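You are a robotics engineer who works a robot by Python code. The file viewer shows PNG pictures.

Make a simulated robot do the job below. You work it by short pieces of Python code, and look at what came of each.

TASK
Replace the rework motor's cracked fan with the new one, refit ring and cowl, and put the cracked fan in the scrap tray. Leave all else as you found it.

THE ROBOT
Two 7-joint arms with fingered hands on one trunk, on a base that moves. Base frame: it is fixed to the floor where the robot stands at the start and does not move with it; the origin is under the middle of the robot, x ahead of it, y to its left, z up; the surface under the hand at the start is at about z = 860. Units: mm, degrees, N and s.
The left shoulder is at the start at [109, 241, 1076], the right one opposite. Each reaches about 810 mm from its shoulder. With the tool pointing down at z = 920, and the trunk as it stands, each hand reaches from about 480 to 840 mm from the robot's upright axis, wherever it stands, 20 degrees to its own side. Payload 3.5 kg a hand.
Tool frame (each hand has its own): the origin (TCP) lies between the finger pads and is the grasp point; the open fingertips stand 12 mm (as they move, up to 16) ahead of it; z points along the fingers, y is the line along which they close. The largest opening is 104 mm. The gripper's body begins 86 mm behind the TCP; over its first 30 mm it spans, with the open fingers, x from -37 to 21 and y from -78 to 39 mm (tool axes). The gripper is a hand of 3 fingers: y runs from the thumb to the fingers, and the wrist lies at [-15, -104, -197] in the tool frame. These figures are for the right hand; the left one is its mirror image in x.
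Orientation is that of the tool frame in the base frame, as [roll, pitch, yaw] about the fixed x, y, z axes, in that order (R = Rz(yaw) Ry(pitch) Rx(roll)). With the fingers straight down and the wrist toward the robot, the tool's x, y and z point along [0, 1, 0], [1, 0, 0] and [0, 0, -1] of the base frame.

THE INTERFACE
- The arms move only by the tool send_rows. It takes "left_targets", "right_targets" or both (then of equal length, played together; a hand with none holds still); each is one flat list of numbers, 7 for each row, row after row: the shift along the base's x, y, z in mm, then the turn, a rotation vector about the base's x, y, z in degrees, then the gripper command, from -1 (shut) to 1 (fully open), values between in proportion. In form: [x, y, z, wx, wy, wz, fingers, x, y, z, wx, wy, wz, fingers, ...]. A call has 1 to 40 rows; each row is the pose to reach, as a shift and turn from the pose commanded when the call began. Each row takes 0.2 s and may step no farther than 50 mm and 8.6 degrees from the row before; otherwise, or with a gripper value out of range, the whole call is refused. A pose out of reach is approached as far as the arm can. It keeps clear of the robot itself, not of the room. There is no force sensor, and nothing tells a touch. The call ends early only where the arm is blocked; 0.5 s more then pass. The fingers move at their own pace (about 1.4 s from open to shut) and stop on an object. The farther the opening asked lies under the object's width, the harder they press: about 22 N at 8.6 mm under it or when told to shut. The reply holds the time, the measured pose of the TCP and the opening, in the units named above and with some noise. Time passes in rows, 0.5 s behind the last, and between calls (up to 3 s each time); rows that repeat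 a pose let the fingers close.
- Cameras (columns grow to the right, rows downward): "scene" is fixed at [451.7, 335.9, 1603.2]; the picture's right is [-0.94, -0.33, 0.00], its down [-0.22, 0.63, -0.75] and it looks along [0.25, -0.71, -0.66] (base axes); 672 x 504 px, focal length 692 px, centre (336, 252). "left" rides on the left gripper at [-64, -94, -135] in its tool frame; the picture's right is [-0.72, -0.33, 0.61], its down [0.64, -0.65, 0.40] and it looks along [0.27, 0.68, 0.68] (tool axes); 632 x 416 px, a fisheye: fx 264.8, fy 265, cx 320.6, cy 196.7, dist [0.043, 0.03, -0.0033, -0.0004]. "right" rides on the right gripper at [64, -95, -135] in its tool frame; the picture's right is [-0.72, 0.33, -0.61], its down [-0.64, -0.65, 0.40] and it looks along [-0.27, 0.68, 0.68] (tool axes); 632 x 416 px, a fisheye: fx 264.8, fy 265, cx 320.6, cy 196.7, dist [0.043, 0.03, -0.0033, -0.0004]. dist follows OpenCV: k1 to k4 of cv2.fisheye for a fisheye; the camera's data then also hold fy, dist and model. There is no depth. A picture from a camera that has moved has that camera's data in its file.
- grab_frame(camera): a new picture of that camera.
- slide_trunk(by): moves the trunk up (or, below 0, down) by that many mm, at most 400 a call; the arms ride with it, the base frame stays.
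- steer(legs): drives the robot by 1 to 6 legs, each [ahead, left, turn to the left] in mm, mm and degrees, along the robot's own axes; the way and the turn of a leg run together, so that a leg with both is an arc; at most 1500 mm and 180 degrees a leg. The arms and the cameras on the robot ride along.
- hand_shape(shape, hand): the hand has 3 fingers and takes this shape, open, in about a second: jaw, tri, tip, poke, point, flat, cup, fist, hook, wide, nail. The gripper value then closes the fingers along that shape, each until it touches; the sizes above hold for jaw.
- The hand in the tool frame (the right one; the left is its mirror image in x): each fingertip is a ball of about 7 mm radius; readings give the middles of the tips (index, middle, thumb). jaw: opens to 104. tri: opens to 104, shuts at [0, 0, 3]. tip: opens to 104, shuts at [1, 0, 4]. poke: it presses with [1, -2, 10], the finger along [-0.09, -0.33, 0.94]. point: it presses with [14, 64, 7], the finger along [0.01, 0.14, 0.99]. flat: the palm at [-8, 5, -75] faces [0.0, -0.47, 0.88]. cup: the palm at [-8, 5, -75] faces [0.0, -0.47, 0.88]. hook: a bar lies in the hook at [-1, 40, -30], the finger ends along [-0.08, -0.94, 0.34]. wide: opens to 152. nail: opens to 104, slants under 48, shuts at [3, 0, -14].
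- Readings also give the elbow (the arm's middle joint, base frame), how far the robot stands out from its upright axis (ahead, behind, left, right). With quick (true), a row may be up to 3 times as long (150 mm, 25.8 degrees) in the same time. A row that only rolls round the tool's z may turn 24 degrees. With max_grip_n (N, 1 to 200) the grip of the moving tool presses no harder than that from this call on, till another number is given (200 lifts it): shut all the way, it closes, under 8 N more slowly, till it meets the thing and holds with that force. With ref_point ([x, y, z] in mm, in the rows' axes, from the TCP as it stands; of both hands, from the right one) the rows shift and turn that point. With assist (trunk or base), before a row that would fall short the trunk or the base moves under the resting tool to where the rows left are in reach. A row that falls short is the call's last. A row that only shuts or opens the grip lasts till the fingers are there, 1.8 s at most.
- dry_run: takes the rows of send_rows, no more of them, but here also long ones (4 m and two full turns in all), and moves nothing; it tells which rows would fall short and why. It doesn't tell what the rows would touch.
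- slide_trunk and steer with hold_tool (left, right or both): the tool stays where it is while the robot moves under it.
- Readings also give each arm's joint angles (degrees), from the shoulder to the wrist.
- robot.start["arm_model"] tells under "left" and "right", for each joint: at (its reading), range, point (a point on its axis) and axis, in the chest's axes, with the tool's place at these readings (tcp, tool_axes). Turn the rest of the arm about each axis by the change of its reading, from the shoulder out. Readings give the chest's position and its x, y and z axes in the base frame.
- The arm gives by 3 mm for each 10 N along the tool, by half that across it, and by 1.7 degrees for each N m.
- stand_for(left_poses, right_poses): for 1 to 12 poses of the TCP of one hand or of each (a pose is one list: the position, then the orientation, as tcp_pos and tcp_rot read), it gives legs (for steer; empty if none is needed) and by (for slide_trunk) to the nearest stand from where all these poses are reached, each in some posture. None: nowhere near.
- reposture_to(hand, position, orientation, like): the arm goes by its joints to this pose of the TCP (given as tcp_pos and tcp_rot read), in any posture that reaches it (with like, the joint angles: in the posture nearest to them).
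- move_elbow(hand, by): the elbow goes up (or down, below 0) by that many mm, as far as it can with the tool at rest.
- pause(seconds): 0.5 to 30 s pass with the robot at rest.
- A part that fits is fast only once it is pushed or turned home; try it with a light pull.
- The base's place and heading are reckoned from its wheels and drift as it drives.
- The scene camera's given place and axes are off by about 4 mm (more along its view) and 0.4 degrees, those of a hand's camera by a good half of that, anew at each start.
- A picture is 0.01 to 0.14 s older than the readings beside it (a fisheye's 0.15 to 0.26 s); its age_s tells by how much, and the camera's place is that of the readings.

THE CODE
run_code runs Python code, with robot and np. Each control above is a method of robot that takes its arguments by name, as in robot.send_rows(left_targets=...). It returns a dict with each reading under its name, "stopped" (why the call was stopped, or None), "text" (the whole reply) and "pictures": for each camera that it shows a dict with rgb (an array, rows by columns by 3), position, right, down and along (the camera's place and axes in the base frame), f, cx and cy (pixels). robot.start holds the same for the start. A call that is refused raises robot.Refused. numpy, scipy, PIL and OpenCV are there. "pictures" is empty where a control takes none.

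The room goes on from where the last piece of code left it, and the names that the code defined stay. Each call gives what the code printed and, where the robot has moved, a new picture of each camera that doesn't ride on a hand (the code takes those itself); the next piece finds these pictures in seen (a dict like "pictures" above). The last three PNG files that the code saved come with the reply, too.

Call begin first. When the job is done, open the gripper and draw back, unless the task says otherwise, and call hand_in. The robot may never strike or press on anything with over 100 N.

Request:
begin()

```text
The code runs in /workdir/runs/start0.
time_s: 0.0
left_tcp_pos: [488.8, 32.8, 1184.3]
left_tcp_rot: [-180.0, -0.1, 90.0]
left_finger_gap: 103.9
left_shape: jaw
left_fingertips: [[-5.9, 57.1, 3.5], [11.2, 58.4, 3.5], [-0.2, -58.3, 1.9]]
left_joint angles: [132.0, 12.6, -62.3, 89.2, 79.4, -115.2, 72.0]
left_elbow: [369.4, 280.2, 1227.7]
right_tcp_pos: [445.2, -375.0, 1132.4]
right_tcp_rot: [-179.9, 0.0, 90.0]
right_finger_gap: 103.5
right_shape: jaw
right_fingertips: [[6.5, 58.3, 2.6], [-11.1, 58.7, 4.3], [0.0, -59.3, 2.7]]
right_joint angles: [106.2, 68.6, -34.2, 111.6, -93.7, 115.2, -143.9]
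right_elbow: [233.5, -514.9, 1104.0]
trunk travel left (down, up): [-175.0, 579.0]
robot x, y, heading: [-2.6, 0.2, 0.1]
stands out: [565.0, 240.0, 351.0, 589.0]
chest position: [89.9, -0.2, 1081.6]
chest axes: [[0.9685, 0.0, -0.2489], [0.0, 1.0, 0.0], [0.2489, 0.0, 0.9685]]
at 0 s; pictures: scene
```

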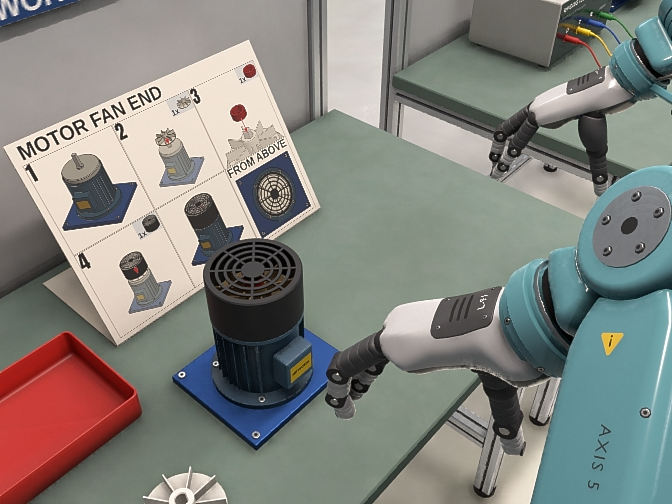

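```python
from PIL import Image
import cv2, json
print(robot.start.keys())
for k,v in robot.start.items():
    if k not in('pictures','text'): print(k, v)
def save(p,name,scale=1):
    im=Image.fromarray(np.asarray(p['rgb']).astype(np.uint8))
    if scale!=1: im=im.resize((int(im.width*scale),int(im.height*scale)),Image.LANCZOS)
    im.save(name)
P={}
for c in ['scene','left','right']:
    r=robot.grab_frame(camera=c)
    P[c]=r['pictures'][c]
    print({k:v for k,v in P[c].items() if k!='rgb'})
    save(P[c],c+'.png',2)
```

```text
dict_keys(['stopped', 'text', 'time_s', 'left_tcp_pos', 'left_tcp_rot', 'left_finger_gap', 'left_shape', 'left_fingertips', 'left_joint angles', 'left_elbow', 'right_tcp_pos', 'right_tcp_rot', 'right_finger_gap', 'right_shape', 'right_fingertips', 'right_joint angles', 'right_elbow', 'trunk travel left (down, up)', 'robot x, y, heading', 'stands out', 'chest position', 'chest axes', 'pictures', 'arm_model'])
stopped None
time_s 0.0
left_tcp_pos [488.8, 32.8, 1184.3]
left_tcp_rot [-180.0, -0.1, 90.0]
left_finger_gap 103.9
left_shape jaw
left_fingertips [[-5.9, 57.1, 3.5], [11.2, 58.4, 3.5], [-0.2, -58.3, 1.9]]
left_joint angles [132.0, 12.6, -62.3, 89.2, 79.4, -115.2, 72.0]
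left_elbow [369.4, 280.2, 1227.7]
right_tcp_pos [445.2, -375.0, 1132.4]
right_tcp_rot [-179.9, 0.0, 90.0]
right_finger_gap 103.5
right_shape jaw
right_fingertips [[6.5, 58.3, 2.6], [-11.1, 58.7, 4.3], [0.0, -59.3, 2.7]]
right_joint angles [106.2, 68.6, -34.2, 111.6, -93.7, 115.2, -143.9]
right_elbow [233.5, -514.9, 1104.0]
trunk travel left (down, up) [-175.0, 579.0]
robot x, y, heading [-2.6, 0.2, 0.1]
stands out [565.0, 240.0, 351.0, 589.0]
chest position [89.9, -0.2, 1081.6]
chest axes [[0.9685, 0.0, -0.2489], [0.0, 1.0, 0.0], [0.2489, 0.0, 0.9685]]
arm_model {'left': {'at': [131.96, 12.58, -62.26, 89.16, 79.41, -115.17, 71.98], 'range': [[-66.0, 170.0], [-23.0, 147.0], [-147.0, 147.0], [2.0, 144.0], [-164.0, 164.0], [-115.0, 115.0], [-172.0, 172.0]], 'point': [[20.0, 173.5, 0.0], [20.0, 240.5, 0.0], [85.7, 260.2, 59.0], [234.1, 281.4, 210.5], [241.0, 211.3, 272.2], [211.2, 48.4, 363.9], [254.2, 48.4, 329.6]], 'axis': [[0.0, -1.0, 0.0], [-0.6686, 0.0, 0.7436], [-0.7258, -0.2178, -0.6525], [0.6671, -0.4542, -0.5904], [0.1572, 0.8606, -0.4844], [-0.5931, -0.3099, -0.7431], [-0.7815, -0.0002, 0.6239]], 'slides': [False, False, False, False, False, False, False], 'tcp': [361.5, 33.3, 198.8], 'tool_axes': [[-0.0006, 1.0, -0.0004], [0.9686, 0.0006, 0.2487], [0.2487, -0.0002, -0.9686]]}, 'right': {'at': [106.25, 68.56, -34.25, 111.63, -93.74, 115.16, -143.87], 'range': [[-66.0, 170.0], [-23.0, 147.0], [-147.0, 147.0], [2.0, 144.0], [-164.0, 164.0], [-115.0, 115.0], [-172.0, 172.0]], 'point': [[20.0, -173.5, 0.0], [20.0, -240.5, 0.0], [51.8, -324.7, 9.3], [133.6, -515.3, 57.8], [156.9, -490.4, 145.0], [180.2, -389.3, 303.4], [223.2, -389.3, 269.1]], 'axis': [[0.0, -1.0, 0.0], [0.2798, 0.0, -0.9601], [0.3509, -0.9308, 0.1023], [-0.8962, -0.3021, 0.325], [0.1232, 0.5343, 0.8363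], [-0.367, 0.8075, -0.4618], [0.7822, -0.0009, -0.6231]], 'slides': [False, False, False, False, False, False, False], 'tcp': [330.6, -374.4, 138.4], 'tool_axes': [[0.0005, 1.0, -0.0007], [0.9683, -0.0003, 0.2497], [0.2497, -0.0009, -0.9683]]}}
{'position': array([ 451.7,  335.9, 1603.2]), 'right': array([-0.9429, -0.3332,  0.    ]), 'down': array([-0.2209,  0.6251, -0.7486]), 'along': array([ 0.2494, -0.7058, -0.663 ]), 'f': 692.4, 'cx': 336.0, 'cy': 252.0, 'age_s': 0.106}
{'position': array([ 393.6,  -31.6, 1319.2]), 'right': array([-0.3252, -0.7186, -0.6147]), 'down': array([-0.6531,  0.6408, -0.4035]), 'along': array([ 0.6838,  0.2703, -0.6777]), 'f': 264.8, 'cx': 320.6, 'cy': 196.7, 'fy': 265.0, 'dist': array([ 0.043 ,  0.03  , -0.0033, -0.0004]), 'model': 'fisheye', 'age_s': 0.241}
{'position': array([ 348.7, -309.9, 1268.1]), 'right': array([ 0.3264, -0.719 ,  0.6136]), 'down': array([-0.6527, -0.641 , -0.404 ]), 'along': array([ 0.6837, -0.2687, -0.6785]), 'f': 264.8, 'cx': 320.6, 'cy': 196.7, 'fy': 265.0, 'dist': array([ 0.043 ,  0.03  , -0.0033, -0.0004]), 'model': 'fisheye', 'age_s': 0.206}
at 0 s; pictures: scene.png, left.png, right.png
```

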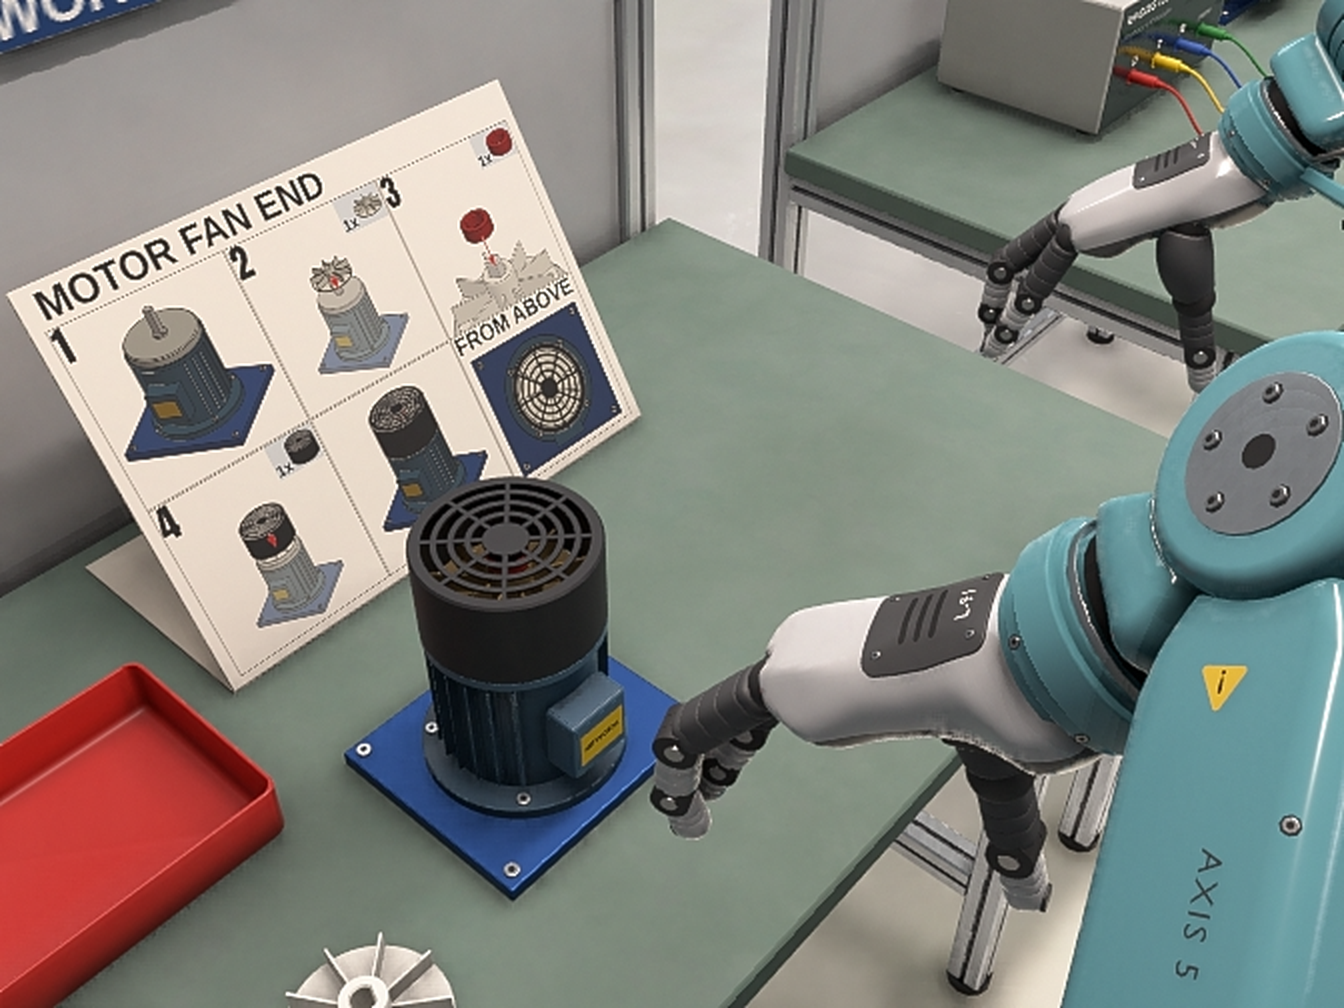

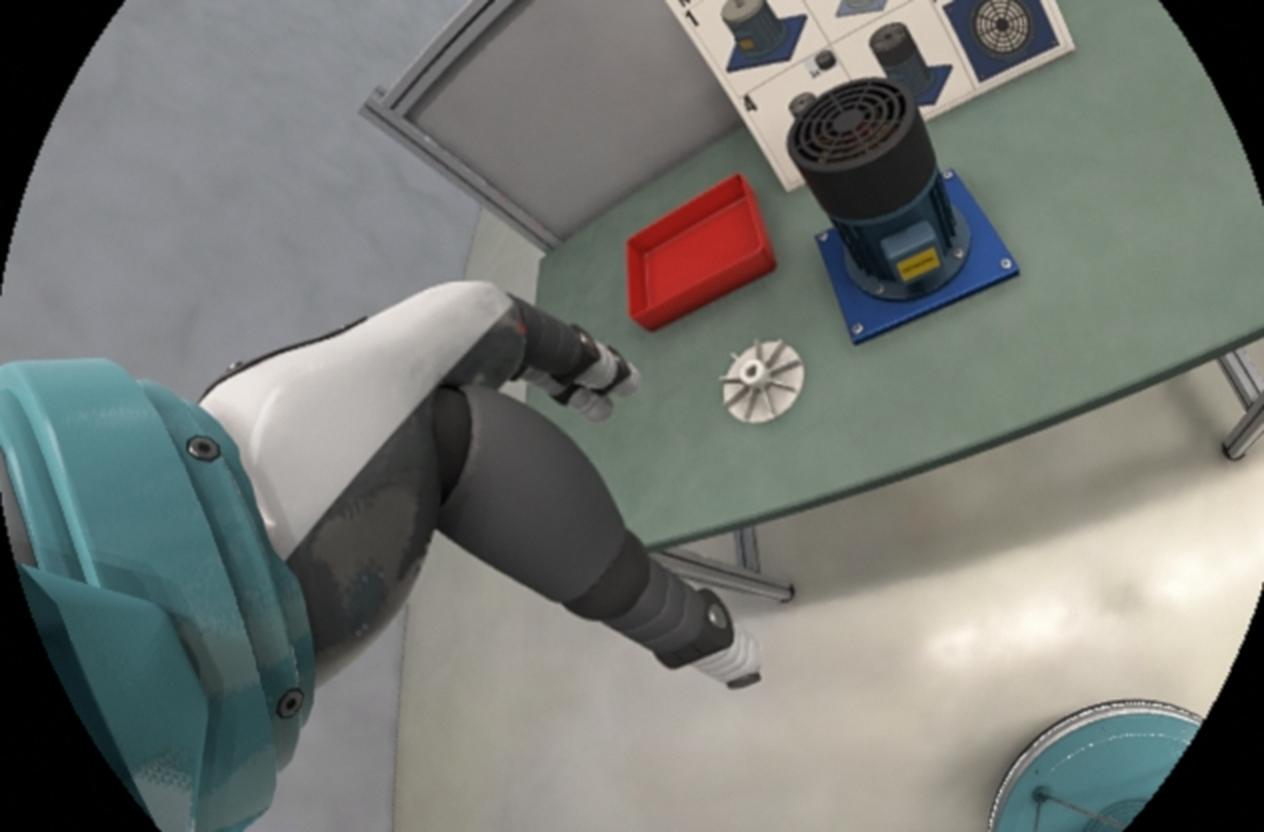

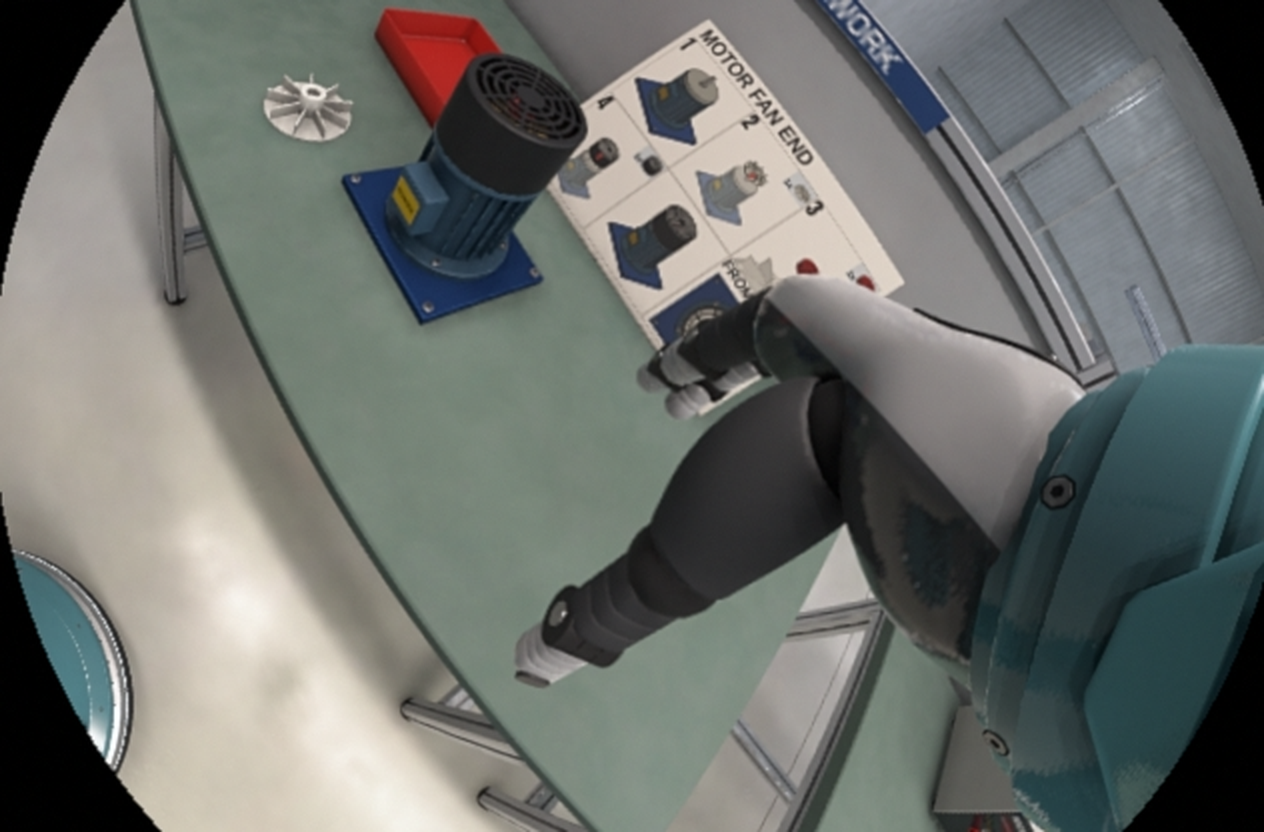

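```python
from scipy.spatial.transform import Rotation as Rot
from PIL import ImageDraw
def ray(p,u,v):
    if p.get('model')=='fisheye':
        x=(u-p['cx'])/p['f']; y=(v-p['cy'])/p['fy']
        td=np.hypot(x,y); k=p['dist']; t=td
        for _ in range(20):
            f=t*(1+k[0]*t**2+k[1]*t**4+k[2]*t**6+k[3]*t**8)-td
            df=1+3*k[0]*t**2+5*k[1]*t**4+7*k[2]*t**6+9*k[3]*t**8
            t-=f/df
        s=np.sin(t)/td if td>1e-9 else 1
        d=np.array([x*s,y*s,np.cos(t)])
    else:
        d=np.array([(u-p['cx'])/p['f'],(v-p['cy'])/p['f'],1.]); d/=np.linalg.norm(d)
    D=d[0]*np.array(p['right'])+d[1]*np.array(p['down'])+d[2]*np.array(p['along'])
    return np.array(p['position'],float),D/np.linalg.norm(D)
def proj(p,X):
    X=np.asarray(X,float); d=X-np.array(p['position'])
    x=d@np.array(p['right']); y=d@np.array(p['down']); z=d@np.array(p['along'])
    if p.get('model')=='fisheye':
        r=np.hypot(x,y); t=np.arctan2(r,z); k=p['dist']
        td=t*(1+k[0]*t**2+k[1]*t**4+k[2]*t**6+k[3]*t**8)
        s=td/np.maximum(r,1e-9)
        return np.stack([p['cx']+p['f']*x*s,p['cy']+p['fy']*y*s],-1)
    return np.stack([p['cx']+p['f']*x/z,p['cy']+p['f']*y/z],-1)
def onz(p,u,v,z):
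    o,d=ray(p,u,v); return o+d*(z-o[2])/d[2]
def tri(obs):
    A=np.zeros((3,3)); b=np.zeros(3)
    R=[ray(*o) for o in obs]
    for o,d in R:
        M=np.eye(3)-np.outer(d,d); A+=M; b+=M@o
    X=np.linalg.solve(A,b)
    return X,[round(float(np.linalg.norm(np.cross(X-o,d))),1) for o,d in R]
def crop(p,box,name,scale=4,gamma=1.0,grid=None,pts=None):
    a=np.asarray(p['rgb']).astype(np.float32)
    if gamma!=1: a=255*(a/255)**gamma
    im=Image.fromarray(a.clip(0,255).astype(np.uint8)).crop(box)
    im=im.resize((int(im.width*scale),int(im.height*scale)),Image.BICUBIC)
    d=ImageDraw.Draw(im)
    if grid:
        for u in range((box[0]//grid+1)*grid,box[2],grid):
            x=(u-box[0]+.5)*scale; d.line([x,0,x,8],fill=(255,255,0)); d.text((x+2,8),str(u),fill=(255,255,0))
        for v in range((box[1]//grid+1)*grid,box[3],grid):
            y=(v-box[1]+.5)*scale; d.line([0,y,8,y],fill=(255,255,0)); d.text((10,y-5),str(v),fill=(255,255,0))
    if pts is not None:
        for q in pts:
            x=(q[0]-box[0]+.5)*scale;y=(q[1]-box[1]+.5)*scale
            d.ellipse([x-1.2,y-1.2,x+1.2,y+1.2],fill=(0,255,0))
    if name: im.save(name)
    return im
crop(P['scene'],(0,30,330,350),'a.png',4,grid=20)
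crop(P['scene'],(130,225,360,504),'b.png',4,gamma=.7,grid=20)
S,L,R=P['scene'],P['left'],P['right']
print('cowl top',tri([(S,253.5,269.5),(L,425,59),(R,265.5,47)]))
print('plate front-left screw',tri([(S,255.5,434.5),(L,428,163.5),(R,178,89.5)]))
print('plate corner',tri([(S,256,447),(L,427,170),(R,171,88)]))
print('fan hub',tri([(S,181,497),(L,375.5,185),(R,156.5,45.5)]))
```

```text
cowl top (array([ 741.61315339, -193.38578542, 1049.37624364]), [0.9, 0.6, 0.3])
plate front-left screw (array([709.57271993, -92.8578969 , 870.08959645]), [1.5, 2.8, 1.4])
plate corner (array([702.96427828, -80.73436294, 865.7922488 ]), [2.1, 3.0, 0.9])
fan hub (array([746.97738206,  18.77738332, 885.34068632]), [0.5, 1.1, 1.5])
at 0 s; pictures: a.png, b.png
```

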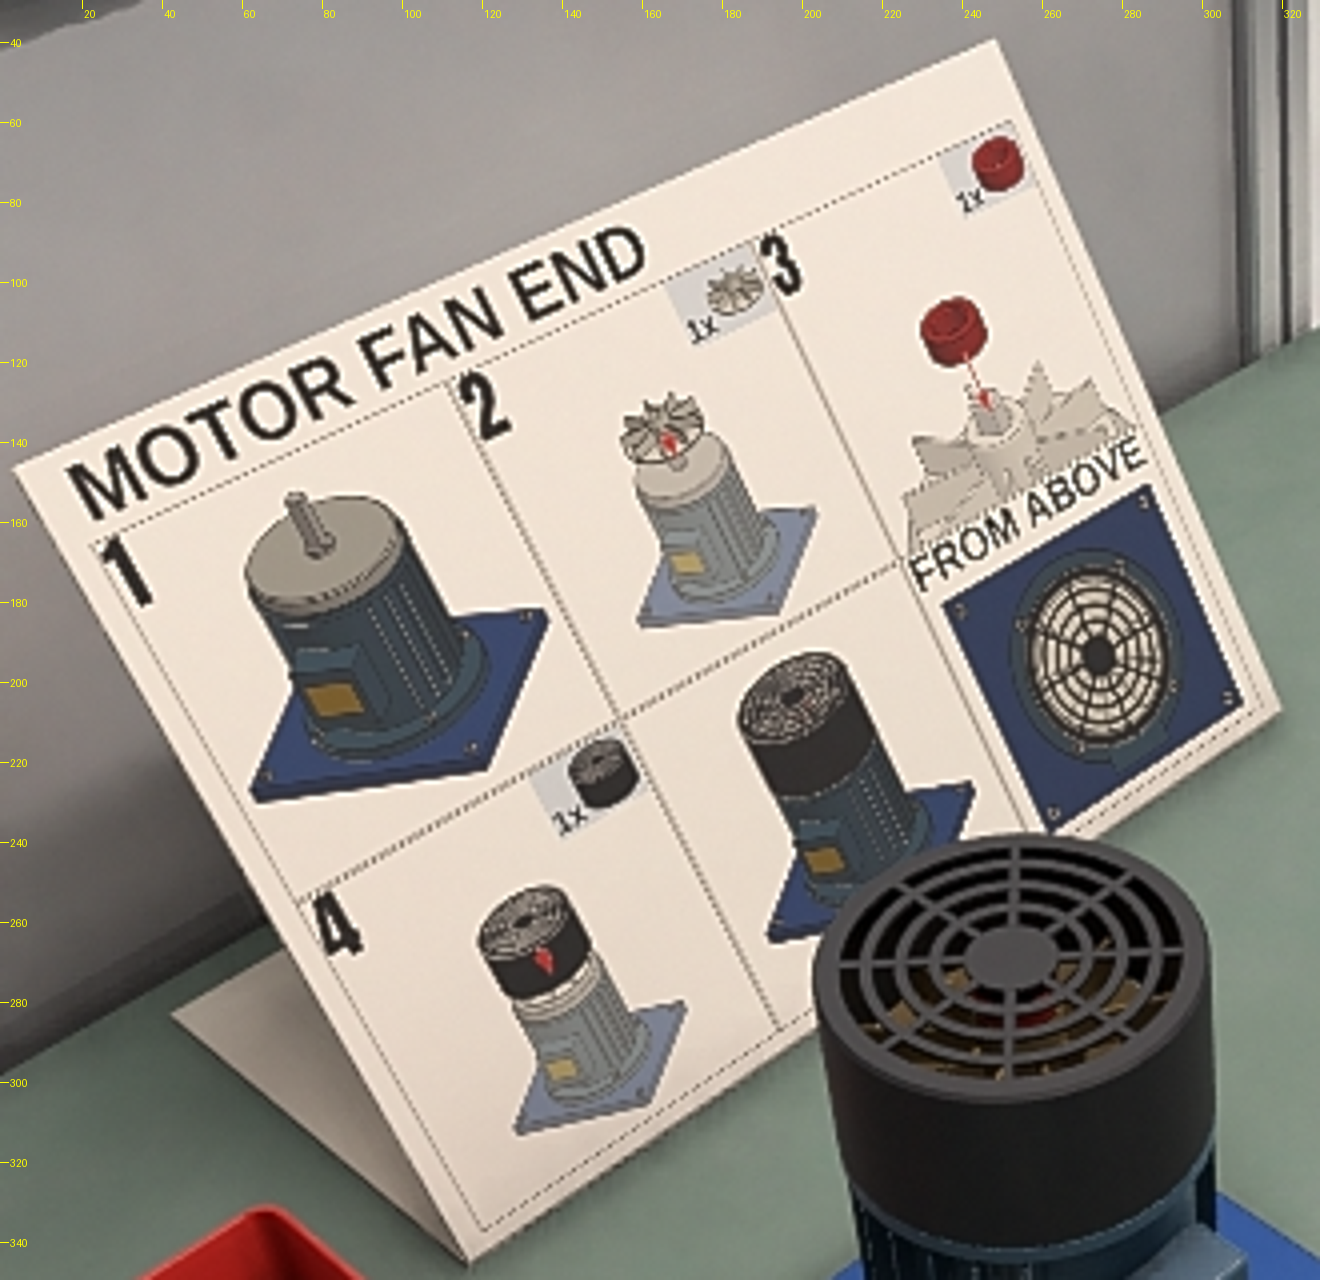

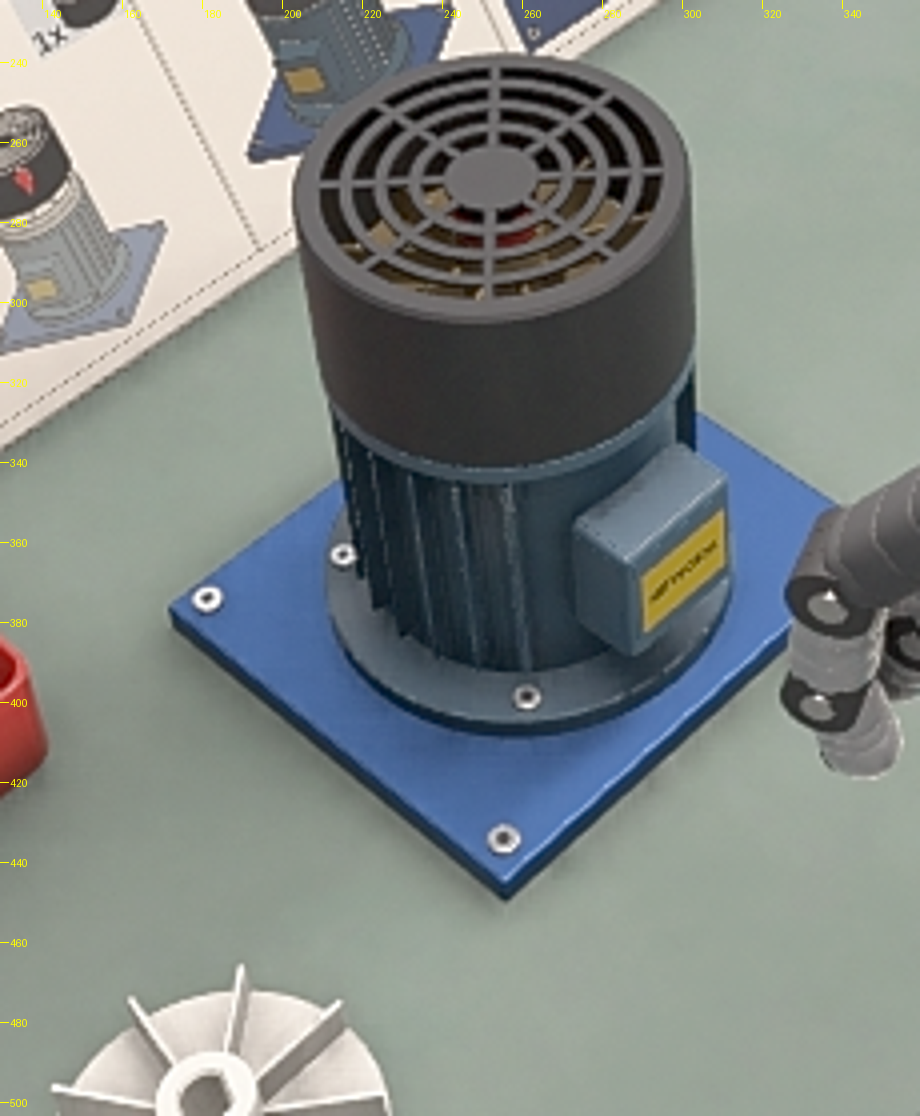

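```python
np.set_printoptions(precision=1,suppress=True)
S0,L0,R0=S,L,R
for n,(u,v) in dict(tab_far_right=(333,109),tab_edge_r=(583,218),tab_front1=(478,380),tab_front2=(362,503),card_l=(117,345),card_r=(320,207),card_back=(43,283),tray_c=(141,412)).items():
    print(n,onz(S,u,v,860))
for n,(u,v) in dict(pl_l=(172,377),pl_f=(256,445),pl_r=(345,352)).items():
    print(n,onz(S,u,v,868))
print('card top L',tri([(S,4,147),(R,355,10)]))
print('card top R',tri([(S,248,40),(R,452,141)]))
print('tray rim near motor far',tri([(S,66,331),(L,370,87)]))
print('tray rim near motor near',tri([(S,136,392),(L,387,127)]))
for n,(u,v) in dict(a=(313,120),b=(314,155),c=(326,165),d=(370,87),e=(387,127)).items():
    print('tray',n,onz(L,u,v,895),onz(L,u,v,860))
for (u,v) in [(203,275),(302,270),(252,238),(250,304)]:
    q=onz(S,u,v,1047); print(q,np.hypot(q[0]-741.6,q[1]+193.4))
for (u,v) in [(325,275),(480,222),(630,165),(270,130),(262,200)]:
    print('edge',onz(L,u,v,860))
crop(L,(340,150,420,225),'a.png',10,grid=10)
crop(R,(120,20,190,85),'b.png',10,grid=10)
crop(S,(135,455,235,504),'c.png',10,grid=10)
```

```text
tab_far_right [ 889.  -882.5  860. ]
tab_edge_r [ 361.4 -679.2  860. ]
tab_front1 [ 465.8 -274.9  860. ]
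tab_front2 [558.2 -55.2 860. ]
card_l [ 955.9 -166.8  860. ]
card_r [ 797.1 -557.8  860. ]
card_back [1133.  -236.9  860. ]
tray_c [864.1 -79.7 860. ]
pl_l [ 850.4 -137.6  868. ]
pl_f [702. -80. 868.]
pl_r [ 647.4 -255.1  868. ]
card top L (array([1093.2, -222.9, 1121.8]), [1.8, 1.8])
card top R (array([ 933.9, -606.8, 1122.7]), [1.9, 1.9])
tray rim near motor far (array([1006.3, -136.5,  900.2]), [1.4, 1.4])
tray rim near motor near (array([873.2, -90.9, 876.1]), [4.9, 4.9])
tray a [1090.6   48.   895. ] [1148.1   54.6  860. ]
tray b [957.6 100.8 895. ] [1004.2  111.7  860. ]
tray c [893.   86.4 895. ] [934.2  96.2 860. ]
tray d [1011.9 -136.7  895. ] [1062.9 -145.4  860. ]
tray e [846.9 -85.4 895. ] [884.3 -89.8 860. ]
[ 793.9 -166.3 1047. ] 58.90309164089446
[ 688.  -212.7 1047. ] 56.970676555498336
[ 767.9 -246.2 1047. ] 58.95464694535776
[ 722.3 -141.6 1047. ] 55.26462790152796
edge [665.7 224.7 860. ]
edge [553.6 -90.2 860. ]
edge [ 446.2 -345.6  860. ]
edge [1324.9  217.8  860. ]
edge [1024.5  339.   860. ]
at 0 s; pictures: a.png, b.png, c.png
```

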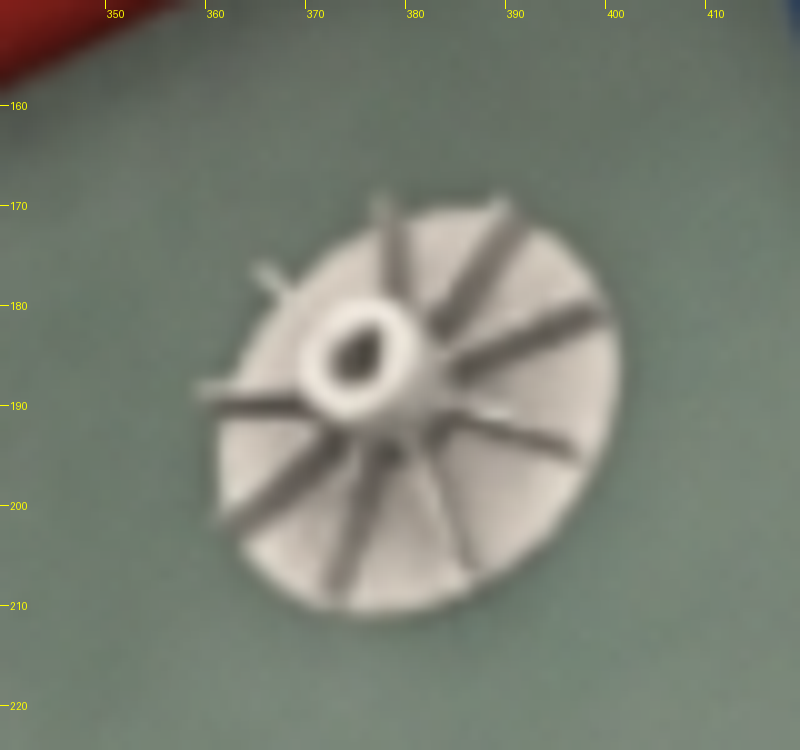

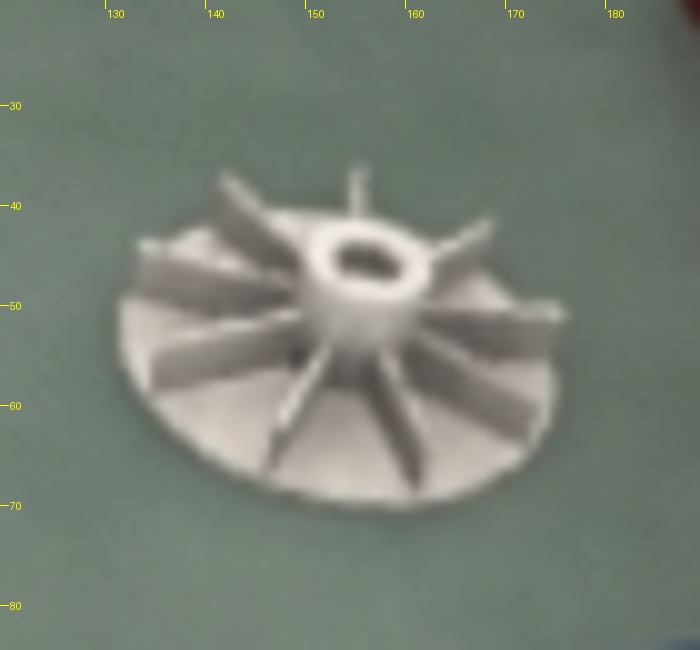

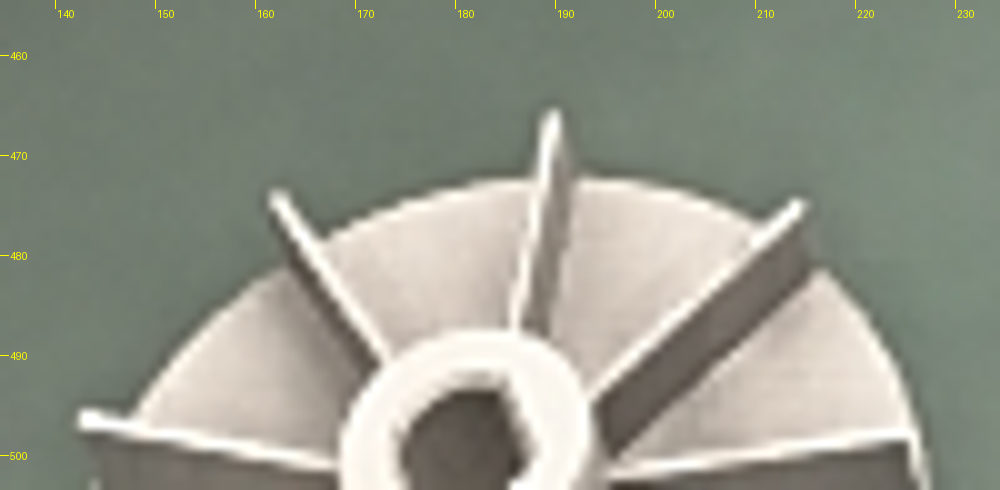

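```python
AM=robot.start['arm_model']
def fk(hand,q,st,full=False):
    m=AM[hand]; T=np.eye(4); pts=[]
    for i in range(7):
        a=np.array(m['axis'][i]); a=a/np.linalg.norm(a); p=np.array(m['point'][i])
        pts.append(T[:3,:3]@p+T[:3,3])
        Rm=Rot.from_rotvec(a*np.radians(q[i]-m['at'][i])).as_matrix()
        Ti=np.eye(4); Ti[:3,:3]=Rm; Ti[:3,3]=p-Rm@p; T=T@Ti
    C=np.array(st['chest axes']).T; c=np.array(st['chest position'])
    pos=C@(T[:3,:3]@np.array(m['tcp'])+T[:3,3])+c
    Rm=C@T[:3,:3]@np.array(m['tool_axes']).T
    if full: return pos,Rm,[C@p+c for p in pts]
    return pos,Rm
st=robot.start
for h in('left','right'):
    p,Rm,pts=fk(h,st[h+'_joint angles'],st,True); print(p,Rot.from_matrix(Rm).as_euler('xyz',degrees=True)); print(np.array(pts))
for name,kw in dict(r_motor=dict(right_poses=[[742,-193,1020,180,0,90],[742,-193,1130,180,0,90],[620,-420,900,180,0,90],[747,19,885,180,0,110],[960,-10,920,180,0,100]]),
   l_motor=dict(left_poses=[[742,-193,1020,180,0,50],[742,-193,1100,180,0,50],[747,19,885,180,0,70],[960,-10,920,180,0,70]])).items():
    print(name,robot.stand_for(**kw)['text'])
```

```text
[ 489.5   33.3 1184.2] [180.   -0.   90.1]
[[ 109.3  173.3 1076.6]
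 [ 109.3  240.3 1076.6]
 [ 187.6  260.  1117.5]
 [ 368.9  281.3 1227.4]
 [ 390.9  211.2 1285.4]
 [ 384.8   48.2 1381.5]
 [ 418.    48.2 1337.6]]
[ 444.3 -374.9 1133.2] [-180.    0.   90.]
[[ 109.3 -173.7 1076.6]
 [ 109.3 -240.7 1076.6]
 [ 142.3 -324.9 1077.7]
 [ 233.5 -515.6 1104.2]
 [ 277.8 -490.8 1182.9]
 [ 339.9 -389.9 1330.6]
 [ 373.  -389.9 1286.6]]
r_motor legs: [[300.0, 75.0, 0.0]]
by: 0.0
l_motor legs: [[300.0, -75.0, 0.0]]
by: 0.0
at 0 s; pictures: scene
```

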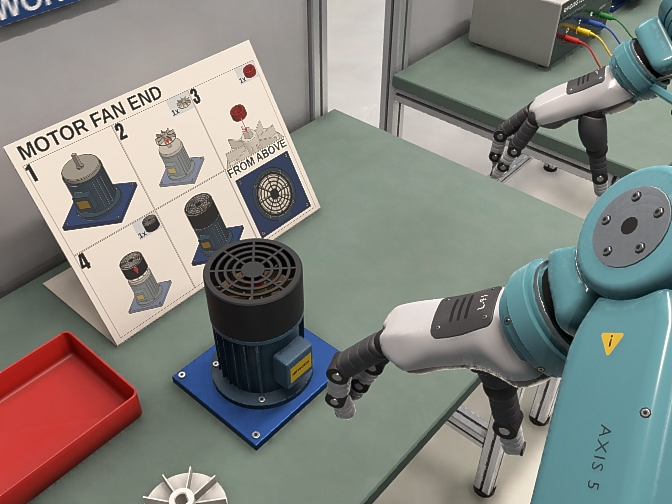

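```python
def show(r):
    for k in ['stopped','time_s','left_tcp_pos','left_tcp_rot','left_finger_gap','left_joint angles','right_tcp_pos','right_tcp_rot','right_finger_gap','right_joint angles','robot x, y, heading','chest position']:
        print(k,r.get(k),end='; ')
    print()
st=robot.slide_trunk(by=100); print(st['text'])
```

```text
time_s: 1.9
left_tcp_pos: [490.3, 33.1, 1282.4]
left_tcp_rot: [-179.7, 0.0, 90.1]
left_finger_gap: 103.9
left_shape: jaw
left_fingertips: [[-5.9, 57.1, 3.5], [11.2, 58.4, 3.5], [-0.2, -58.3, 1.9]]
left_joint angles: [122.1, 9.8, -59.4, 82.1, 71.5, -115.3, 64.5]
left_elbow: [345.4, 265.4, 1310.5]
right_tcp_pos: [444.7, -374.9, 1233.1]
right_tcp_rot: [-179.8, 0.1, 90.0]
right_finger_gap: 103.5
right_shape: jaw
right_fingertips: [[6.5, 58.3, 2.6], [-11.1, 58.7, 4.3], [0.0, -59.3, 2.7]]
right_joint angles: [100.5, 64.3, -37.1, 105.7, -99.1, 113.5, -147.3]
right_elbow: [219.5, -504.6, 1207.0]
trunk travel left (down, up): [-275.0, 479.0]
robot x, y, heading: [-2.5, 0.2, 0.1]
stands out: [566.0, 240.0, 340.0, 579.0]
chest position: [54.8, 0.4, 1180.2]
chest axes: [[0.9888, 0.0, -0.1491], [0.0, 1.0, 0.0], [0.1491, 0.0, 0.9888]]
at 2 s; pictures: scene
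```

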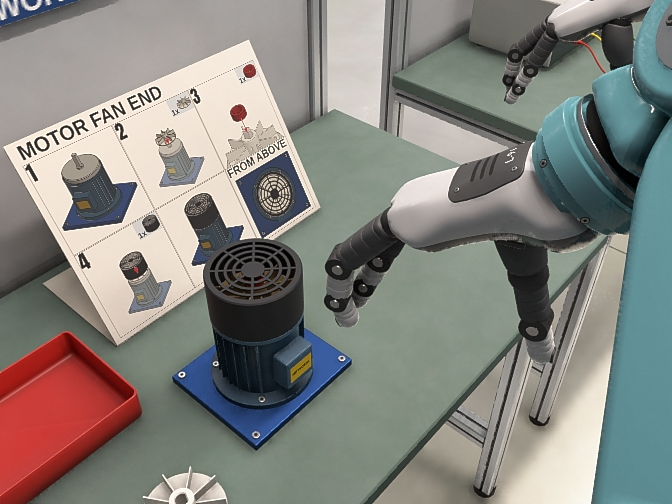

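```python
from scipy.optimize import least_squares
def eul(e): return Rot.from_euler('xyz',e,degrees=True).as_matrix()
def ik(hand,pos,Rm,st,q0,margin=3):
    rg=np.array(AM[hand]['range']); lo=rg[:,0]+margin; hi=rg[:,1]-margin
    def f(q):
        p,R_=fk(hand,q,st)
        return np.r_[p-pos,Rot.from_matrix(R_@Rm.T).as_rotvec()*200,(q-q0)*0.003]
    r=least_squares(f,np.clip(q0,lo+.1,hi-.1),bounds=(lo,hi),max_nfev=40)
    return r.x,np.linalg.norm(r.fun[:6])
st100=st; st0=robot.start
import time; t0=time.time()
for nm,s in(('0',st0),('100',st100)):
  for X in [(520,0,1020),(600,0,1020),(680,0,1020),(600,-100,1020),(600,100,1020),(520,170,880),(600,0,1130)]:
    out=[]
    for yaw in [30,60,90,120,150,180,210]:
        q,e=ik('right',np.array(X,float),eul([180,0,yaw]),s,np.array([80,30,0,70,-80,90,-100.]))
        out.append('%3d:%4.0f'%(yaw,e))
    print(nm,X,out)
print(time.time()-t0)
```

```text
0 (520, 0, 1020) [' 30:   0', ' 60:   0', ' 90:   0', '120:   0', '150:   0', '180:  79', '210:  35']
0 (600, 0, 1020) [' 30:   0', ' 60:   0', ' 90:   0', '120:   0', '150:  24', '180: 110', '210:  50']
0 (680, 0, 1020) [' 30:  25', ' 60:   0', ' 90:   0', '120:   0', '150:  58', '180: 137', '210:  80']
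0 (600, -100, 1020) [' 30:   0', ' 60:   0', ' 90:   0', '120:   0', '150:  42', '180: 128', '210:  62']
0 (600, 100, 1020) [' 30:  42', ' 60:   5', ' 90:   0', '120:   0', '150:  18', '180: 100', '210:  46']
0 (520, 170, 880) [' 30:  61', ' 60:  28', ' 90:   0', '120:   0', '150:   0', '180:  53', '210:  26']
0 (600, 0, 1130) [' 30:  10', ' 60:   0', ' 90:   0', '120:   0', '150:  37', '180: 124', '210: 207']
100 (520, 0, 1020) [' 30:   0', ' 60:   0', ' 90:   0', '120:   0', '150:   0', '180:  78', '210:  55']
100 (600, 0, 1020) [' 30:   0', ' 60:   0', ' 90:   0', '120:   0', '150:  31', '180: 104', '210:  68']
100 (680, 0, 1020) [' 30:  34', ' 60:   0', ' 90:   0', '120:   0', '150:  64', '180:  66', '210:  97']
100 (600, -100, 1020) [' 30:   0', ' 60:   0', ' 90:   0', '120:   0', '150:  46', '180: 113', '210:  75']
100 (600, 100, 1020) [' 30:  46', ' 60:   9', ' 90:   0', '120:   0', '150:  26', '180: 100', '210:  66']
100 (520, 170, 880) [' 30:  68', ' 60:  34', ' 90:   0', '120:   0', '150:   0', '180:  60', '210:  55']
100 (600, 0, 1130) [' 30:   4', ' 60:   0', ' 90:   0', '120:   0', '150:  40', '180: 123', '210:  60']
20.29038119316101
at 2 s; pictures: none, as the robot has not moved
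```

```python
th=np.radians(-22); TA=np.array([np.cos(th),np.sin(th),0]); TL=np.array([-np.sin(th),np.cos(th),0])
def tf(X): return np.array([X@TA,X@TL,X[2]])
for n,q in dict(leg1=onz(S0,485,492,0),leg2=onz(S0,538,422,0),legL=onz(L0,395,297,0),legR=onz(L0,616,228,0),legRR=onz(R0,88,150,0),r2=onz(R0,203,354,0)).items(): print(n,q,tf(q))
for z in (100,200,300): print('base',onz(L0,497,405,z),onz(L0,530,360,z),onz(R0,64,345,z),onz(R0,30,282,z))
def grab(c):
    global st
    r=robot.grab_frame(camera=c); p=r['pictures'][c]; p['st']={k:v for k,v in r.items() if k not in('pictures','text')}
    return p
L1=grab('left'); R1=grab('right'); S1=grab('scene')
print(L1['st'])
save(L1,'a.png',2); save(R1,'b.png',2)
```

```text
leg1 [ 399.4 -638.8    0. ] [ 609.6 -442.6    0. ]
leg2 [ 300.4 -893.8    0. ] [ 613.4 -716.2    0. ]
legL [808.2 372.    0. ] [610.  647.7   0. ]
legR [ 403.5 -645.8    0. ] [ 616.1 -447.6    0. ]
legRR [807.  372.8  -0. ] [608.6 648.   -0. ]
r2 [ 402.  -646.6    0. ] [ 615.  -448.9    0. ]
base [145.3 187.1 100. ] [229.2  -9.6 100. ] [ 135.1 -161.3  100. ] [227.7  76.2 100. ]
base [165.7 169.1 200. ] [242.7 -11.4 200. ] [ 153.4 -174.   200. ] [238.   43.2 200. ]
base [186.  151.2 300. ] [256.2 -13.2 300. ] [ 171.7 -186.7  300. ] [248.4  10.1 300. ]
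{'stopped': None, 'taken': ''}
at 2 s; pictures: a.png, b.png
```

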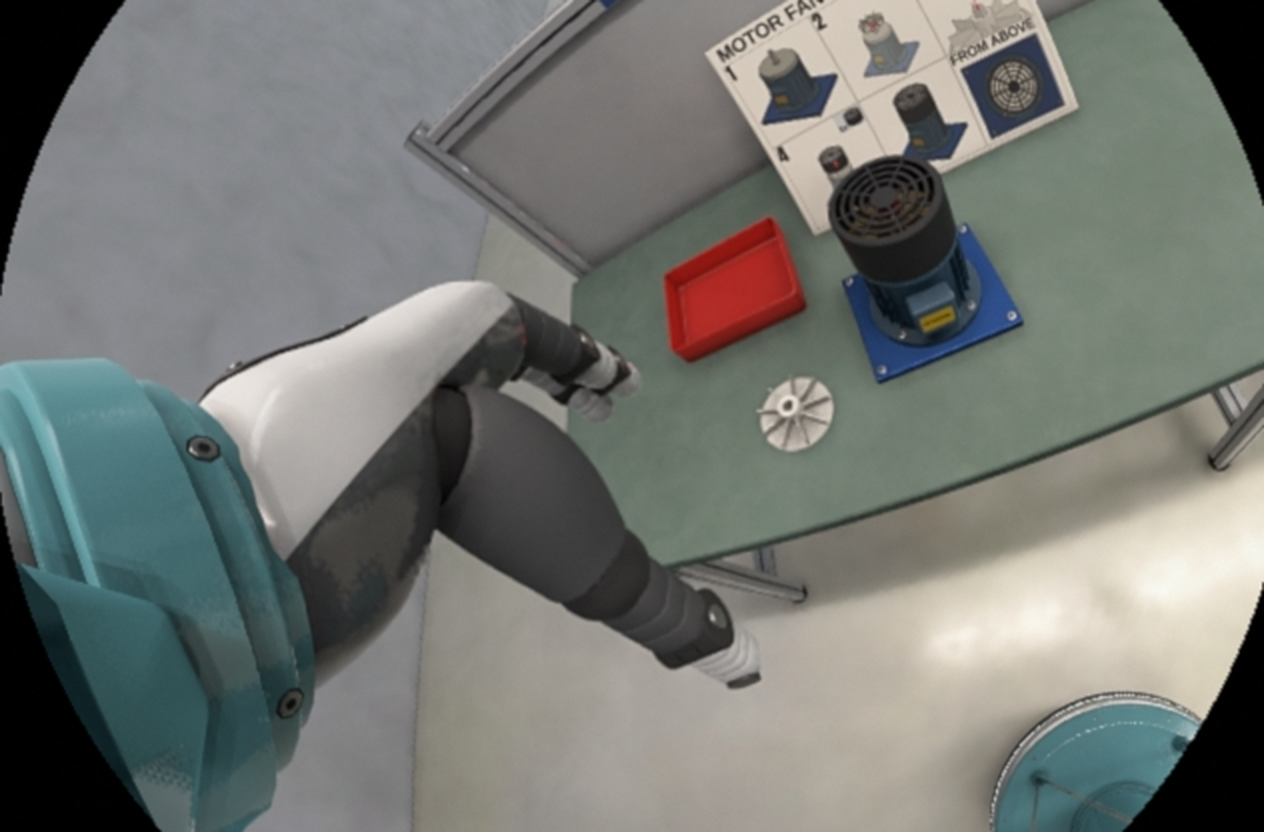

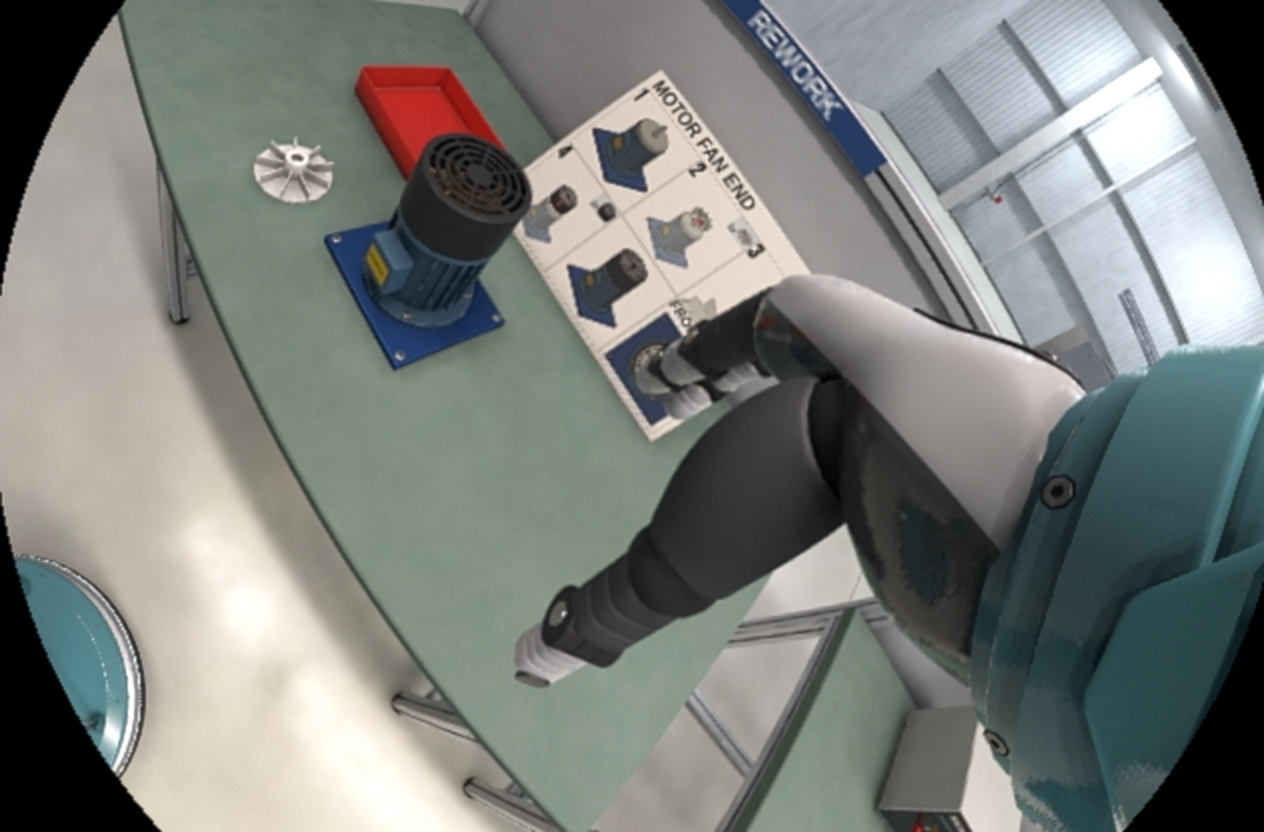

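```python
st=robot.steer(legs=[[235,55,0],[0,0,-22]]); print(st['text'])
L2=grab('left'); R2=grab('right')
save(L2,'a.png',2); save(R2,'b.png',2)
```

```text
time_s: 5.0
left_tcp_pos: [699.6, -87.3, 1283.3]
left_tcp_rot: [-179.8, 0.0, 69.0]
left_finger_gap: 103.9
left_shape: jaw
left_fingertips: [[-5.9, 57.1, 3.5], [11.2, 58.4, 3.5], [-0.2, -58.3, 1.9]]
left_joint angles: [122.2, 9.8, -59.4, 82.0, 71.5, -115.3, 64.5]
left_elbow: [650.1, 184.9, 1309.7]
right_tcp_pos: [512.7, -450.8, 1233.0]
right_tcp_rot: [-179.9, 0.0, 69.0]
right_finger_gap: 103.5
right_shape: jaw
right_fingertips: [[6.5, 58.3, 2.6], [-11.1, 58.7, 4.3], [0.0, -59.3, 2.7]]
right_joint angles: [100.5, 64.2, -37.0, 105.7, -99.2, 113.5, -147.3]
right_elbow: [254.4, -492.8, 1205.1]
trunk travel left (down, up): [-275.0, 479.0]
robot x, y, heading: [230.4, 60.6, -21.1]
stands out: [565.0, 240.0, 339.0, 579.0]
chest position: [281.5, 39.9, 1180.6]
chest axes: [[0.923, -0.355, -0.1485], [0.359, 0.9333, 0.0002], [0.1385, -0.0535, 0.9889]]
at 5 s; pictures: scene, a.png, b.png
```

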